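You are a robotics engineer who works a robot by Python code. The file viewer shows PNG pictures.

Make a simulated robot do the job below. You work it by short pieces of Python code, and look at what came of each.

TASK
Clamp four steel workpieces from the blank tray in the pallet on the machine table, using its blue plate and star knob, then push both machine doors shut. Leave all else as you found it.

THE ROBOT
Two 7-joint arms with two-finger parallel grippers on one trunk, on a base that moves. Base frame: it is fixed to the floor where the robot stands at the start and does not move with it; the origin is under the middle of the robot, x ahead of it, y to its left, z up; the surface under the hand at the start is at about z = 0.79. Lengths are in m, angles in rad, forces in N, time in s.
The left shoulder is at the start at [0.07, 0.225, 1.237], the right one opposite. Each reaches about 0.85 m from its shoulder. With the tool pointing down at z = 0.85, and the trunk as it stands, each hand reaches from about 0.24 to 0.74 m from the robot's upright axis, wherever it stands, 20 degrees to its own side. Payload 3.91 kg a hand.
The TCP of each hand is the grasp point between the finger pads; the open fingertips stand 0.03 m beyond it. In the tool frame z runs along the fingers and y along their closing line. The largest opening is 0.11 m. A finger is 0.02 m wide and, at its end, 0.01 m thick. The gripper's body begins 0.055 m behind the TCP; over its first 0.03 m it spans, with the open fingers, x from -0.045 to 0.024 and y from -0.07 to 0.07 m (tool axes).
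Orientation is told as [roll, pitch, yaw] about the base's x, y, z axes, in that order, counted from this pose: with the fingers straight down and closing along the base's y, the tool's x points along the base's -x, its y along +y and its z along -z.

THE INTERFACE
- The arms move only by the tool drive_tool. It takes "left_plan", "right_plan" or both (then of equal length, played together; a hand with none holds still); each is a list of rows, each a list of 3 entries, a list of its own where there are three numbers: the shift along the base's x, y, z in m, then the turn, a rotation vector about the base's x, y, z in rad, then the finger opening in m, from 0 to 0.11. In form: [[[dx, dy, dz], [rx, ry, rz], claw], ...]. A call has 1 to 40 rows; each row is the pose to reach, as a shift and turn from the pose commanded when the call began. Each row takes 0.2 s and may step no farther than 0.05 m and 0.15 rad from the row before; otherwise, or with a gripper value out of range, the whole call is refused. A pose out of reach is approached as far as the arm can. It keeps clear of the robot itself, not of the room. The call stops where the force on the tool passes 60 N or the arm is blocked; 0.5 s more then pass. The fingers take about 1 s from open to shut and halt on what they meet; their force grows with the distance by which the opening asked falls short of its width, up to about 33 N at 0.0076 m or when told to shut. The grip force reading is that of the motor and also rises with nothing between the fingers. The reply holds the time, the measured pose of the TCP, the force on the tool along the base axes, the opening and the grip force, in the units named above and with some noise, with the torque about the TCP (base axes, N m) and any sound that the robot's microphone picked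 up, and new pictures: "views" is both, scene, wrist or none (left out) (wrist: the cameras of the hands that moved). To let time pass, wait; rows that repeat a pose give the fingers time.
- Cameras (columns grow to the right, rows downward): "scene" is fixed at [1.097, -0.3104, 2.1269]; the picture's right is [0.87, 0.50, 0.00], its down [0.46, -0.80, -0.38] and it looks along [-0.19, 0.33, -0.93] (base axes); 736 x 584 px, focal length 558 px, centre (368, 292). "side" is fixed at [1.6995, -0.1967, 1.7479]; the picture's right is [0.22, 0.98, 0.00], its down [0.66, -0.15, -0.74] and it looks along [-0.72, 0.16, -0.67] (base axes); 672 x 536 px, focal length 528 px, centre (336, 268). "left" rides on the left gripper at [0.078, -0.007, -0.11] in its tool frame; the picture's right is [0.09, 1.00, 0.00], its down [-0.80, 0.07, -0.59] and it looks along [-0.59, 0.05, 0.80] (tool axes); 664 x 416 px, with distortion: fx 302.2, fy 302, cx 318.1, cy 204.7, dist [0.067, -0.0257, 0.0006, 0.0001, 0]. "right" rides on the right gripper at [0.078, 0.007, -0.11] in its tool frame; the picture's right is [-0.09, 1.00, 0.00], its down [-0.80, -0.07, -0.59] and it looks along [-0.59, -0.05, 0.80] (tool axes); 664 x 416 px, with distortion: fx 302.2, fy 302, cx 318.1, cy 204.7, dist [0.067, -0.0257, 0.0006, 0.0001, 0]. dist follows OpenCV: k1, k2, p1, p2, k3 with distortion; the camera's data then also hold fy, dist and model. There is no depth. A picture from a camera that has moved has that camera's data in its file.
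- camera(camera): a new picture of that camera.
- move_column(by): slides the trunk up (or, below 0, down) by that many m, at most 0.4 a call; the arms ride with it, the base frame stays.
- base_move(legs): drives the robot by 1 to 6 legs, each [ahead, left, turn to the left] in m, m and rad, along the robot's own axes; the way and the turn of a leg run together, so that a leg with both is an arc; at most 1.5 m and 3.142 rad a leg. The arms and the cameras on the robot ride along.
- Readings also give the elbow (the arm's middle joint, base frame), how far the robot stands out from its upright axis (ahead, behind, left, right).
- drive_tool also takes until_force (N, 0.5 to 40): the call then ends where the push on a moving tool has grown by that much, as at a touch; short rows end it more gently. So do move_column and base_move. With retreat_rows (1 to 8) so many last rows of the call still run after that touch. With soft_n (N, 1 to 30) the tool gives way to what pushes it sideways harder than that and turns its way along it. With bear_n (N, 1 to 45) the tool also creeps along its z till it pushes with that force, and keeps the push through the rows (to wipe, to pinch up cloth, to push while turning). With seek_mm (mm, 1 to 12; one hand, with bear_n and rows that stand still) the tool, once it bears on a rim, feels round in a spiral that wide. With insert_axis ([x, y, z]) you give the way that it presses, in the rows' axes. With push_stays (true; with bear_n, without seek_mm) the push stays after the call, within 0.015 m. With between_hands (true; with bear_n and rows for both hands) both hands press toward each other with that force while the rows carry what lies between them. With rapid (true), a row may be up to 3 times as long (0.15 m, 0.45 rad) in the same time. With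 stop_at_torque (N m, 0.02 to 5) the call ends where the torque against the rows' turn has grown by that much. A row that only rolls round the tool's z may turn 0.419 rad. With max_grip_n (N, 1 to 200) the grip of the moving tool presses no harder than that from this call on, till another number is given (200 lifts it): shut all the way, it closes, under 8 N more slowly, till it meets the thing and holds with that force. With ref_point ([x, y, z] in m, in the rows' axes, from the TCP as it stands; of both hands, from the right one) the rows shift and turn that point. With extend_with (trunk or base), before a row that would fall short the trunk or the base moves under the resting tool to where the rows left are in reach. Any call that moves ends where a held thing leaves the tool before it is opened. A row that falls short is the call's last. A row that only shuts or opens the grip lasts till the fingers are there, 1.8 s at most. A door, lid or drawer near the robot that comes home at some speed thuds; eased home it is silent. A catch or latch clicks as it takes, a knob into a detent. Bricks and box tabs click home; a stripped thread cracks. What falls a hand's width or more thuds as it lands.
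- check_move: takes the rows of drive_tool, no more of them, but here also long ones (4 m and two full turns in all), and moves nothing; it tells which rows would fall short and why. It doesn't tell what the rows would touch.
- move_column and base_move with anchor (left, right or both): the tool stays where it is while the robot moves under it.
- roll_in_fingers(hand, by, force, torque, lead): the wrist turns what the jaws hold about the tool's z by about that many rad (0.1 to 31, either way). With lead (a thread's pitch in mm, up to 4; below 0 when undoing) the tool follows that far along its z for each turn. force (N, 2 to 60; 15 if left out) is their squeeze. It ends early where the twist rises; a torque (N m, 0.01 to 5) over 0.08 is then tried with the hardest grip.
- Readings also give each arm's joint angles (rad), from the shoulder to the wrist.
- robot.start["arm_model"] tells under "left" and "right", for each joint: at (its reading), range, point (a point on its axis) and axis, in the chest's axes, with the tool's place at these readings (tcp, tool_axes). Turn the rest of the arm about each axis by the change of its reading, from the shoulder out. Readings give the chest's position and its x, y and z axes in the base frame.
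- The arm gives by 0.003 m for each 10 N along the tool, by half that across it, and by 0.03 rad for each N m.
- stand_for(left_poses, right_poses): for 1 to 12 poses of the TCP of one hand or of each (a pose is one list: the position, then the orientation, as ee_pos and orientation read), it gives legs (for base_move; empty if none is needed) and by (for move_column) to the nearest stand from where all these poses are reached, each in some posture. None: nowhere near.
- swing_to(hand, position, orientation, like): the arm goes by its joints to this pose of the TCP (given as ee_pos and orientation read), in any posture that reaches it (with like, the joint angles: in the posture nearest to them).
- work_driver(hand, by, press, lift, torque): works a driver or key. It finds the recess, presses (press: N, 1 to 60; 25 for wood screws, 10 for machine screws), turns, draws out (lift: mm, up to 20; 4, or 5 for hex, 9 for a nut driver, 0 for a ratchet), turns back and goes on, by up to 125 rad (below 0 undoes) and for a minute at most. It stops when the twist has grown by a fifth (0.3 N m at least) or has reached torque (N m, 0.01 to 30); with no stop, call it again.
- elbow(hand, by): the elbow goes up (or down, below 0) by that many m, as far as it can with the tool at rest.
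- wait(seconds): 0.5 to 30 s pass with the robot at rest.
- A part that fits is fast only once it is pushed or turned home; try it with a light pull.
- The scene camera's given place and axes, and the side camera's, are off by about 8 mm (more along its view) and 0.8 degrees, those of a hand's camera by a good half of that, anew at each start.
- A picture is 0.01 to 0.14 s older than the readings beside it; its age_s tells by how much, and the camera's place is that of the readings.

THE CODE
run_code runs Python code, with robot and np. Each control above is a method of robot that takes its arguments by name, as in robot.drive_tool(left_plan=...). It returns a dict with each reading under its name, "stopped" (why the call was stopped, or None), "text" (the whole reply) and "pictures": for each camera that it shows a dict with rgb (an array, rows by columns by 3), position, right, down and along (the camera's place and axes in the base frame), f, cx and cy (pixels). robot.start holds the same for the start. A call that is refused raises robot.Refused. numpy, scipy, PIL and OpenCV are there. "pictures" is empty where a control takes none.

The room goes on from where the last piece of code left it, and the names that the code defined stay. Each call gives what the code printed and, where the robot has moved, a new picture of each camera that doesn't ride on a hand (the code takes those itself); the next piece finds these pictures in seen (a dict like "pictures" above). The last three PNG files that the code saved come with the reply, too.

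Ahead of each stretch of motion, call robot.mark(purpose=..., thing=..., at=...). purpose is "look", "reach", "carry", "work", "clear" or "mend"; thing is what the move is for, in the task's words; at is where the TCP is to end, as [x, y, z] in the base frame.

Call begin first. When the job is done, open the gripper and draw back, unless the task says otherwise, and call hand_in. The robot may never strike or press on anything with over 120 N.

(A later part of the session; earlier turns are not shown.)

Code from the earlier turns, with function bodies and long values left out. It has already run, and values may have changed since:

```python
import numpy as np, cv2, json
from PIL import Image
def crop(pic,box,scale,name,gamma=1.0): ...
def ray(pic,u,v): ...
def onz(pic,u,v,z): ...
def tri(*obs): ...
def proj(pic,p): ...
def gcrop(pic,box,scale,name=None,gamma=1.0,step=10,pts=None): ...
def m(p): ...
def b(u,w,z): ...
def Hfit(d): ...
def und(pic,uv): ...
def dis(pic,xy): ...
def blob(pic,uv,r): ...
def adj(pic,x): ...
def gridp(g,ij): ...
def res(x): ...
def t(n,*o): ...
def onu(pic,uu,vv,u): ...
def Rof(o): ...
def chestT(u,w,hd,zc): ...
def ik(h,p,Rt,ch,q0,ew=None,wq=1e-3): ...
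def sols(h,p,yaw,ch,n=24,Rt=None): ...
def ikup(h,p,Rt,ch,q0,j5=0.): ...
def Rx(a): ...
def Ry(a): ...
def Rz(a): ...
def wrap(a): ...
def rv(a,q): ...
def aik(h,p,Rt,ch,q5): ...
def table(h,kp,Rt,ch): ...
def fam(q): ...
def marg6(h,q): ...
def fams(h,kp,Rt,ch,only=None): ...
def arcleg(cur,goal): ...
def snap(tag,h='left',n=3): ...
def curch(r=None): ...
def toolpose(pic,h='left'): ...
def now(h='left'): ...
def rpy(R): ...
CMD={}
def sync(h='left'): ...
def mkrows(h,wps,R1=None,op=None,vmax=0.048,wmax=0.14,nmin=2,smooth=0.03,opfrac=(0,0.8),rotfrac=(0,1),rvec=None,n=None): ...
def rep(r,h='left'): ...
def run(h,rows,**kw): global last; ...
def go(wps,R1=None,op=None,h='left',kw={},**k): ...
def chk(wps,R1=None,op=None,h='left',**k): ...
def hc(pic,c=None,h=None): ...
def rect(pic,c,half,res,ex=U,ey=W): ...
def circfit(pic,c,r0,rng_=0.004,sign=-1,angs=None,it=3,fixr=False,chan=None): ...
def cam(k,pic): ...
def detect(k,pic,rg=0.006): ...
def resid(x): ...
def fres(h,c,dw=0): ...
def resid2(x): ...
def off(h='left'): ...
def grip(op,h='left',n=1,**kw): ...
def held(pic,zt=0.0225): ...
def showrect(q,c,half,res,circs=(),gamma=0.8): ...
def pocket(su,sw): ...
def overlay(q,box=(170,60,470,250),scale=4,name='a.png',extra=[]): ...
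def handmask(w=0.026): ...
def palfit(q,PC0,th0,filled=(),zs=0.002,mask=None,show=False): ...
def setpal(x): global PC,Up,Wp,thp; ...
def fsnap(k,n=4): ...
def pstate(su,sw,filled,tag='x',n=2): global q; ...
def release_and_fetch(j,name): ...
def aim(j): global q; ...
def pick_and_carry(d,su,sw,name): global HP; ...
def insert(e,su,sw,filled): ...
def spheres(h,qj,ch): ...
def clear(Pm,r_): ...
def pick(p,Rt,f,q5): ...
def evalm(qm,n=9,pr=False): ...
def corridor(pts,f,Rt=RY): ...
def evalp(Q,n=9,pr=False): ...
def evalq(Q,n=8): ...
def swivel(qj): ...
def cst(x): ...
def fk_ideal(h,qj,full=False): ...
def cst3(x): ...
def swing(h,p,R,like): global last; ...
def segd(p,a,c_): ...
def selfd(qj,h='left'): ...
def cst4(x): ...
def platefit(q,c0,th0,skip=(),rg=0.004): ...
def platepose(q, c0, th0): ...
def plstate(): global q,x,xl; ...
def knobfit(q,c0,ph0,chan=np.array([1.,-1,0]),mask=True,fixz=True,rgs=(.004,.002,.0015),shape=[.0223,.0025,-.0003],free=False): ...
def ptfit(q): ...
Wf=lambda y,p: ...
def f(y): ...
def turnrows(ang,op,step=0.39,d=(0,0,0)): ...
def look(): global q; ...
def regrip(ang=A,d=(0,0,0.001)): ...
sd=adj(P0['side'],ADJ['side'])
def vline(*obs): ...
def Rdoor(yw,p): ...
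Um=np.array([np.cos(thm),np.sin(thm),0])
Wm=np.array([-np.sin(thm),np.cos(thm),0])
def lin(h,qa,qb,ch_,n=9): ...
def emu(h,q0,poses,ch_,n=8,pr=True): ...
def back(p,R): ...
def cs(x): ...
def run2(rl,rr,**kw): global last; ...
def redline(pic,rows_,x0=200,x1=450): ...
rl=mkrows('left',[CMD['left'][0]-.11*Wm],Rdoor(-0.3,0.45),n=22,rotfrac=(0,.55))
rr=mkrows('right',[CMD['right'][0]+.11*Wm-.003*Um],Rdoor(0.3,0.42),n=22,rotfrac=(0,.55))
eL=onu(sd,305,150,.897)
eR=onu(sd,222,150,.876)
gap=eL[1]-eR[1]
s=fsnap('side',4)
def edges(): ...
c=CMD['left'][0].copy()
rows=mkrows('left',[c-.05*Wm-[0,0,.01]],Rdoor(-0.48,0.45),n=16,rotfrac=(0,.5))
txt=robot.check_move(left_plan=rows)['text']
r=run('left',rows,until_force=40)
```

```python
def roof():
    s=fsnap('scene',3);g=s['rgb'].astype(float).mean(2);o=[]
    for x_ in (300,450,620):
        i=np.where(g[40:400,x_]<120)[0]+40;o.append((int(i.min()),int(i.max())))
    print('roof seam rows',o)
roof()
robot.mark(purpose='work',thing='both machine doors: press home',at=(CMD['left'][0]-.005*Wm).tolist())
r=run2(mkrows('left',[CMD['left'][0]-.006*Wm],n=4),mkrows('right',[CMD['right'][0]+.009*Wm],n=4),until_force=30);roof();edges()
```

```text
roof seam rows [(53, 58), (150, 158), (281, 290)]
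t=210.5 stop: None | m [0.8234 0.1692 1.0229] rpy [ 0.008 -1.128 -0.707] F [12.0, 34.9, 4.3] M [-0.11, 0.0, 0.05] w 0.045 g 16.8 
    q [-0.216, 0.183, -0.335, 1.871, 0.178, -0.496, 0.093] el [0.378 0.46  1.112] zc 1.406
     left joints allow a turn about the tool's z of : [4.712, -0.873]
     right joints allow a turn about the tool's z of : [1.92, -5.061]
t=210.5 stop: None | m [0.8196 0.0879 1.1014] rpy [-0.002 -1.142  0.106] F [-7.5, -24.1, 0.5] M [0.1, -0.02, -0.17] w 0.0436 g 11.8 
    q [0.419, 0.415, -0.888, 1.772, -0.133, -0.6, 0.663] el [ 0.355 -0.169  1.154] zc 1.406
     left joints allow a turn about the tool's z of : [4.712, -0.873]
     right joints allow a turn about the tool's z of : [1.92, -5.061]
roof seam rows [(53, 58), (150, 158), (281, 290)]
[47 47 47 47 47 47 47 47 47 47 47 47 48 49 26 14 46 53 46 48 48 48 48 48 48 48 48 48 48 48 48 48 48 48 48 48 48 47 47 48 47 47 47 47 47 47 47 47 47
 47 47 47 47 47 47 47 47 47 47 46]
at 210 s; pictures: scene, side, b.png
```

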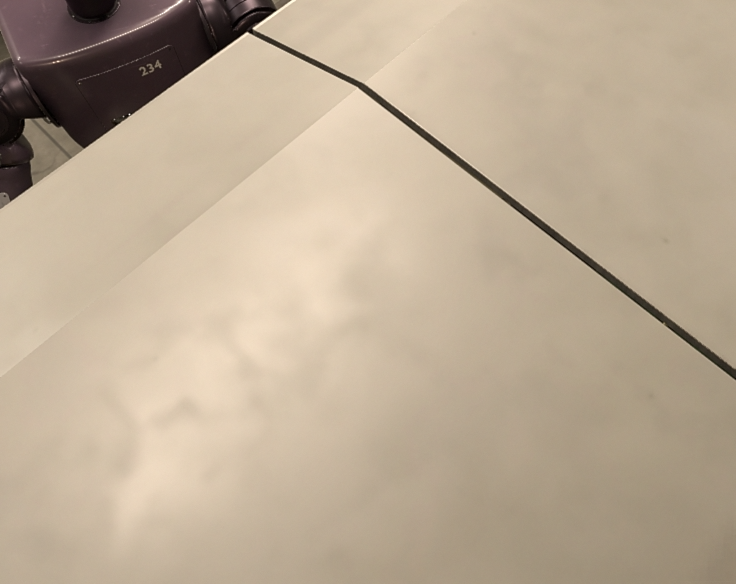

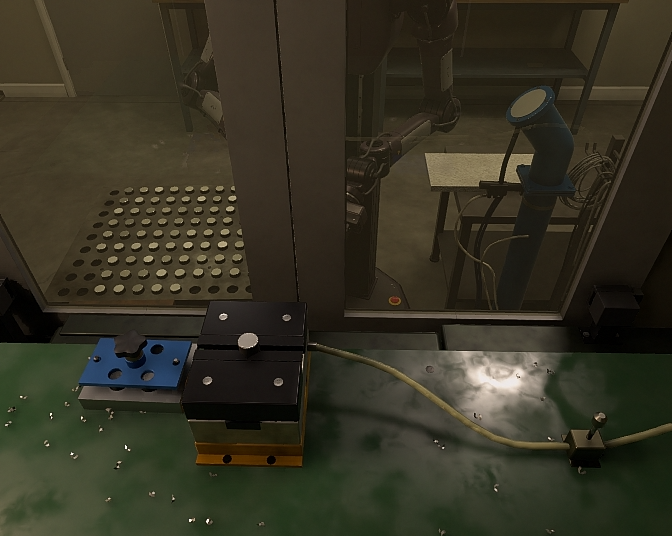

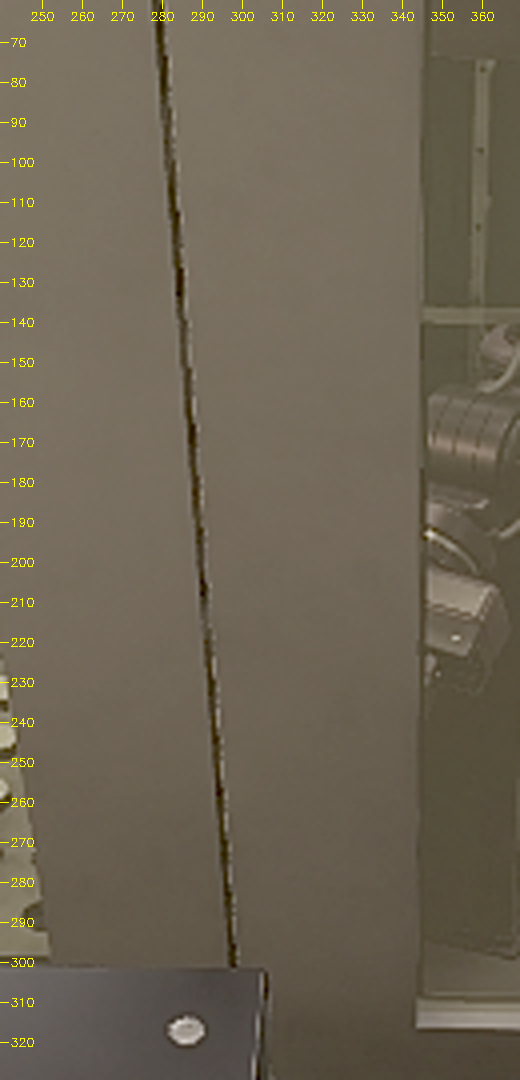

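```python
for h in ('left','right'):
    print(h, m(CMD[h][0]), CMD[h][2], CMD[h][1].round(3))
print(Um, Wm)
```

```text
left [0.8175 0.1509 1.0204] 0.04 [[-0.327  0.659  0.677]
 [ 0.287  0.752 -0.593]
 [-0.9    0.    -0.435]]
right [0.8192 0.0959 1.1026] 0.04 [[-0.411 -0.125  0.903]
 [-0.053  0.992  0.114]
 [-0.91  -0.001 -0.414]]
[ 0.9679 -0.2512  0.    ] [0.2512 0.9679 0.    ]
at 210 s; pictures: none, as the robot has not moved
```

```python
pl=CMD['left'][0]+0.027*Wm; pr=CMD['right'][0]-0.017*Wm
zl=CMD['left'][1][:,2]; zr=CMD['right'][1][:,2]
el=pl-0.14*zl+0.01*Wm; er=pr-0.14*zr-0.01*Wm
def rel_rows(h,pc,pe,op):
    p0=CMD[h][0]; rows=[]
    for f,o in ((0.35,0.055),(0.75,op),(1.0,op)):
        rows.append([(f*(pc-p0)).tolist(),[0,0,0],o])
    for f in (0.06,0.2,0.42,0.66,0.87,1.0):
        rows.append([((pc-p0)+f*(pe-pc)).tolist(),[0,0,0],op])
    return rows
rl=rel_rows('left',pl,el,0.06); rr=rel_rows('right',pr,er,0.06)
print(m(el),m(er))
c=robot.check_move(left_plan=rl,right_plan=rr);print(c['text'])
```

```text
[0.7062 0.2462 1.0813] [0.6997 0.0235 1.1605]
every row is in reach
at 210 s; pictures: scene, side
```

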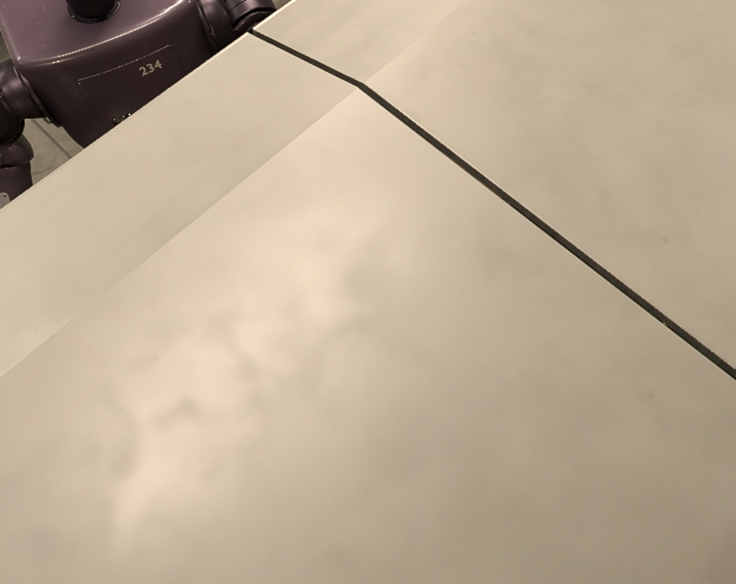

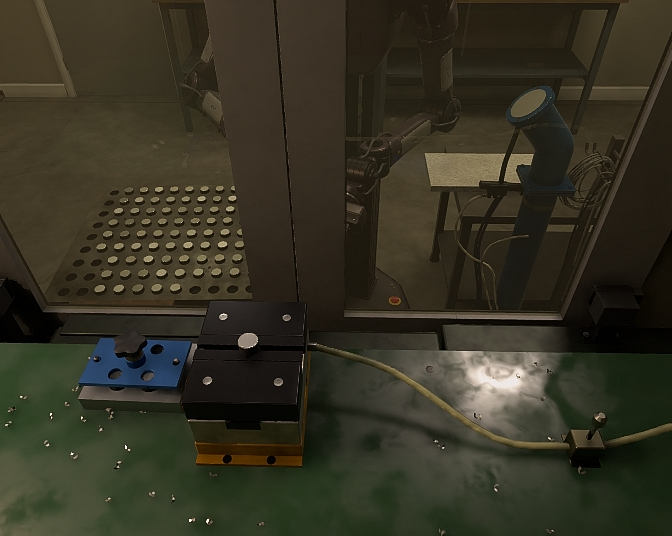

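```python
robot.mark(purpose='clear', thing='handles of both machine doors', at=el.tolist())
r=run2(rl,rr,views='wrist')
print(r['text'])
roof(); edges()
from PIL import Image
Image.fromarray(np.hstack([r['pictures']['left']['rgb'],r['pictures']['right']['rgb']])).save('a.png')
```

```text
t=213.3 stop: None | m [0.7056 0.2449 1.0824] rpy [ 0.003 -1.123 -0.732] F [-0.6, -0.5, -0.2] M [0.03, -0.01, 0.01] w 0.0597 g 0.0 
    q [-0.728, 0.363, -0.222, 2.37, 0.176, -0.478, 0.122] el [0.272 0.549 1.181] zc 1.4048
     left joints allow a turn about the tool's z of : [3.491, -2.269]
     right joints allow a turn about the tool's z of : [2.618, -4.189]
t=213.3 stop: None | m [0.6987 0.0246 1.1578] rpy [-0.001 -1.14   0.141] F [-0.6, 0.7, 0.1] M [-0.01, -0.01, 0.0] w 0.0598 g 0.0 
    q [0.187, 0.857, -0.688, 2.276, -0.269, -0.602, 0.895] el [ 0.251 -0.251  1.21 ] zc 1.4048
     left joints allow a turn about the tool's z of : [3.491, -2.269]
     right joints allow a turn about the tool's z of : [2.618, -4.189]
time_s: 213.3
left_ee_pos: [0.7417, 0.0709, 1.0821]
left_orientation: [0.001, -1.12, -0.73]
left_force: [-0.6, -0.5, -0.2]
left_moment: [0.03, -0.01, 0.01]
left_width: 0.0597
left_grasp_force: 0.0
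left_joint angles: [-0.728, 0.363, -0.222, 2.37, 0.176, -0.478, 0.122]
left_elbow: [0.3944, 0.4693, 1.1806]
right_ee_pos: [0.6845, -0.1411, 1.158]
right_orientation: [-0.003, -1.139, 0.141]
right_force: [-0.6, 0.7, 0.1]
right_moment: [-0.01, -0.01, 0.0]
right_width: 0.0598
right_grasp_force: 0.0
right_joint angles: [0.187, 0.857, -0.688, 2.276, -0.269, -0.602, 0.895]
right_elbow: [0.184, -0.3036, 1.2102]
left joints allow a turn about the tool's z of: [3.491, -2.269]
right joints allow a turn about the tool's z of: [2.618, -4.189]
trunk travel left (down, up): [-0.9, 0.04]
robot x, y, heading: [0.3136, 0.1382, -0.55]
stands out: [0.514, 0.265, 0.394, 0.52]
chest position: [0.3127, 0.1367, 1.4048]
chest axes: [[0.8524, -0.5228, -0.0016], [0.5228, 0.8524, 0.0003], [0.0012, -0.0011, 1.0]]
roof seam rows [(53, 58), (150, 158), (281, 290)]
[47 47 47 47 47 47 47 47 47 47 47 47 48 48 26 15 46 53 46 48 48 48 48 48 48 48 48 48 48 48 48 47 47 48 48 48 48 48 48 48 47 47 47 47 47 47 47 47 47
 47 47 47 47 47 47 47 47 47 47 46]
at 213 s; pictures: scene, side, b.png, a.png
```

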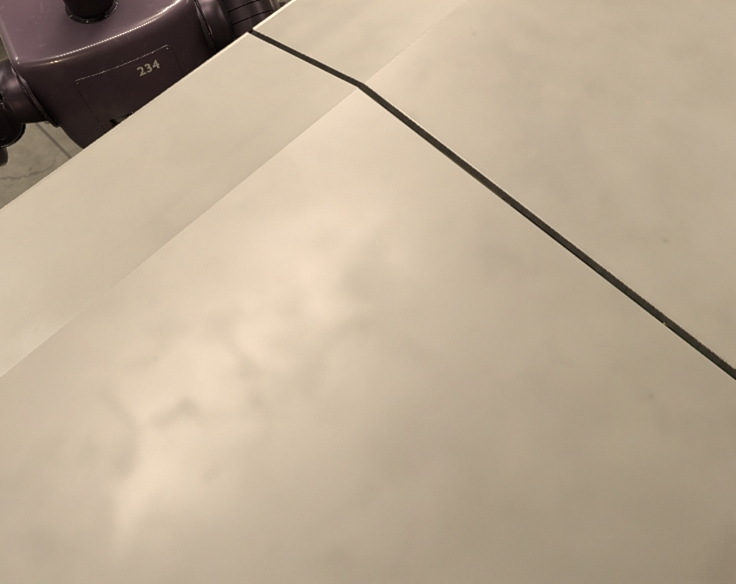

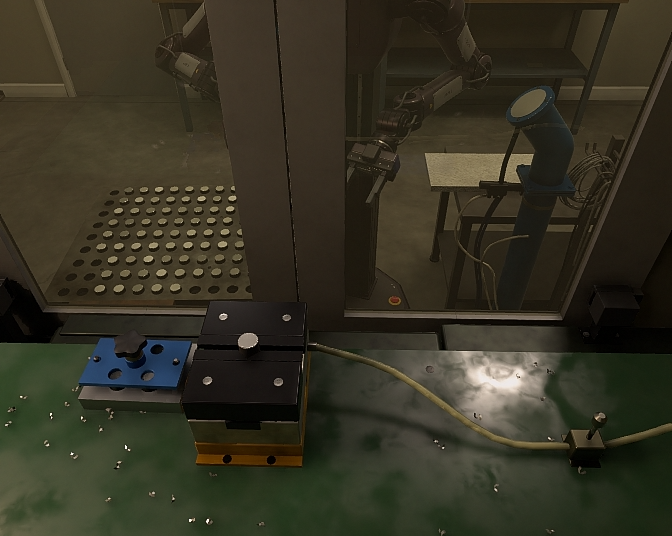

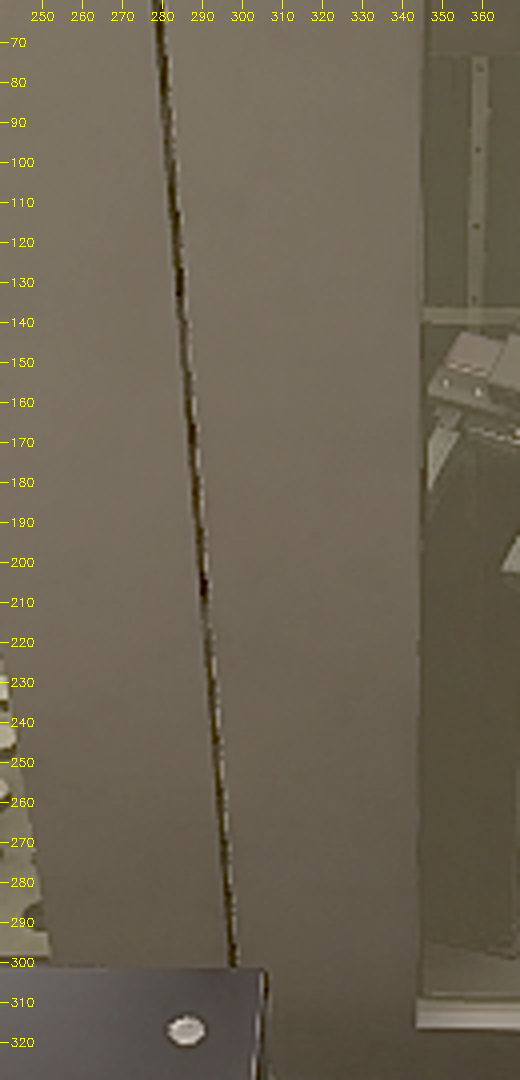

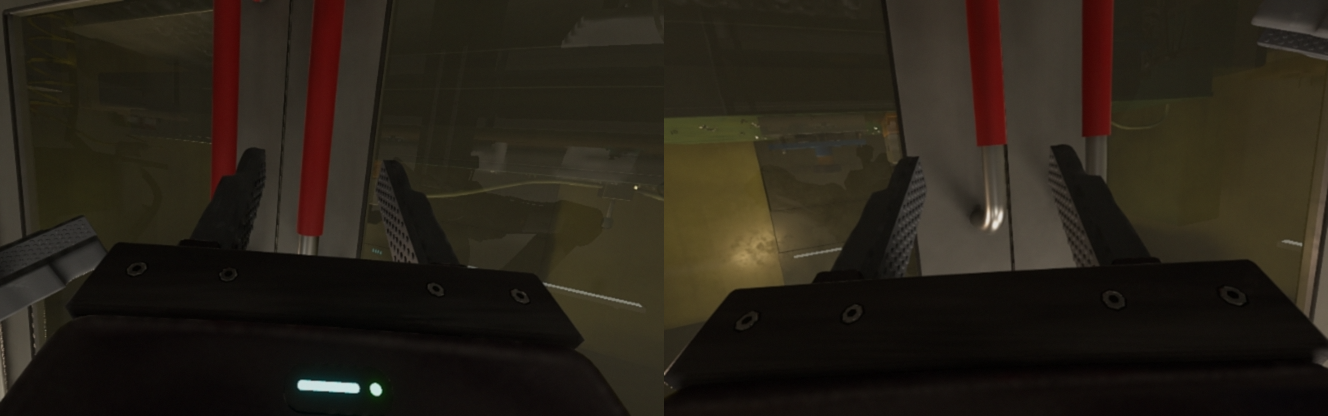

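Request:
hand_in()

```text
Handed in.
```

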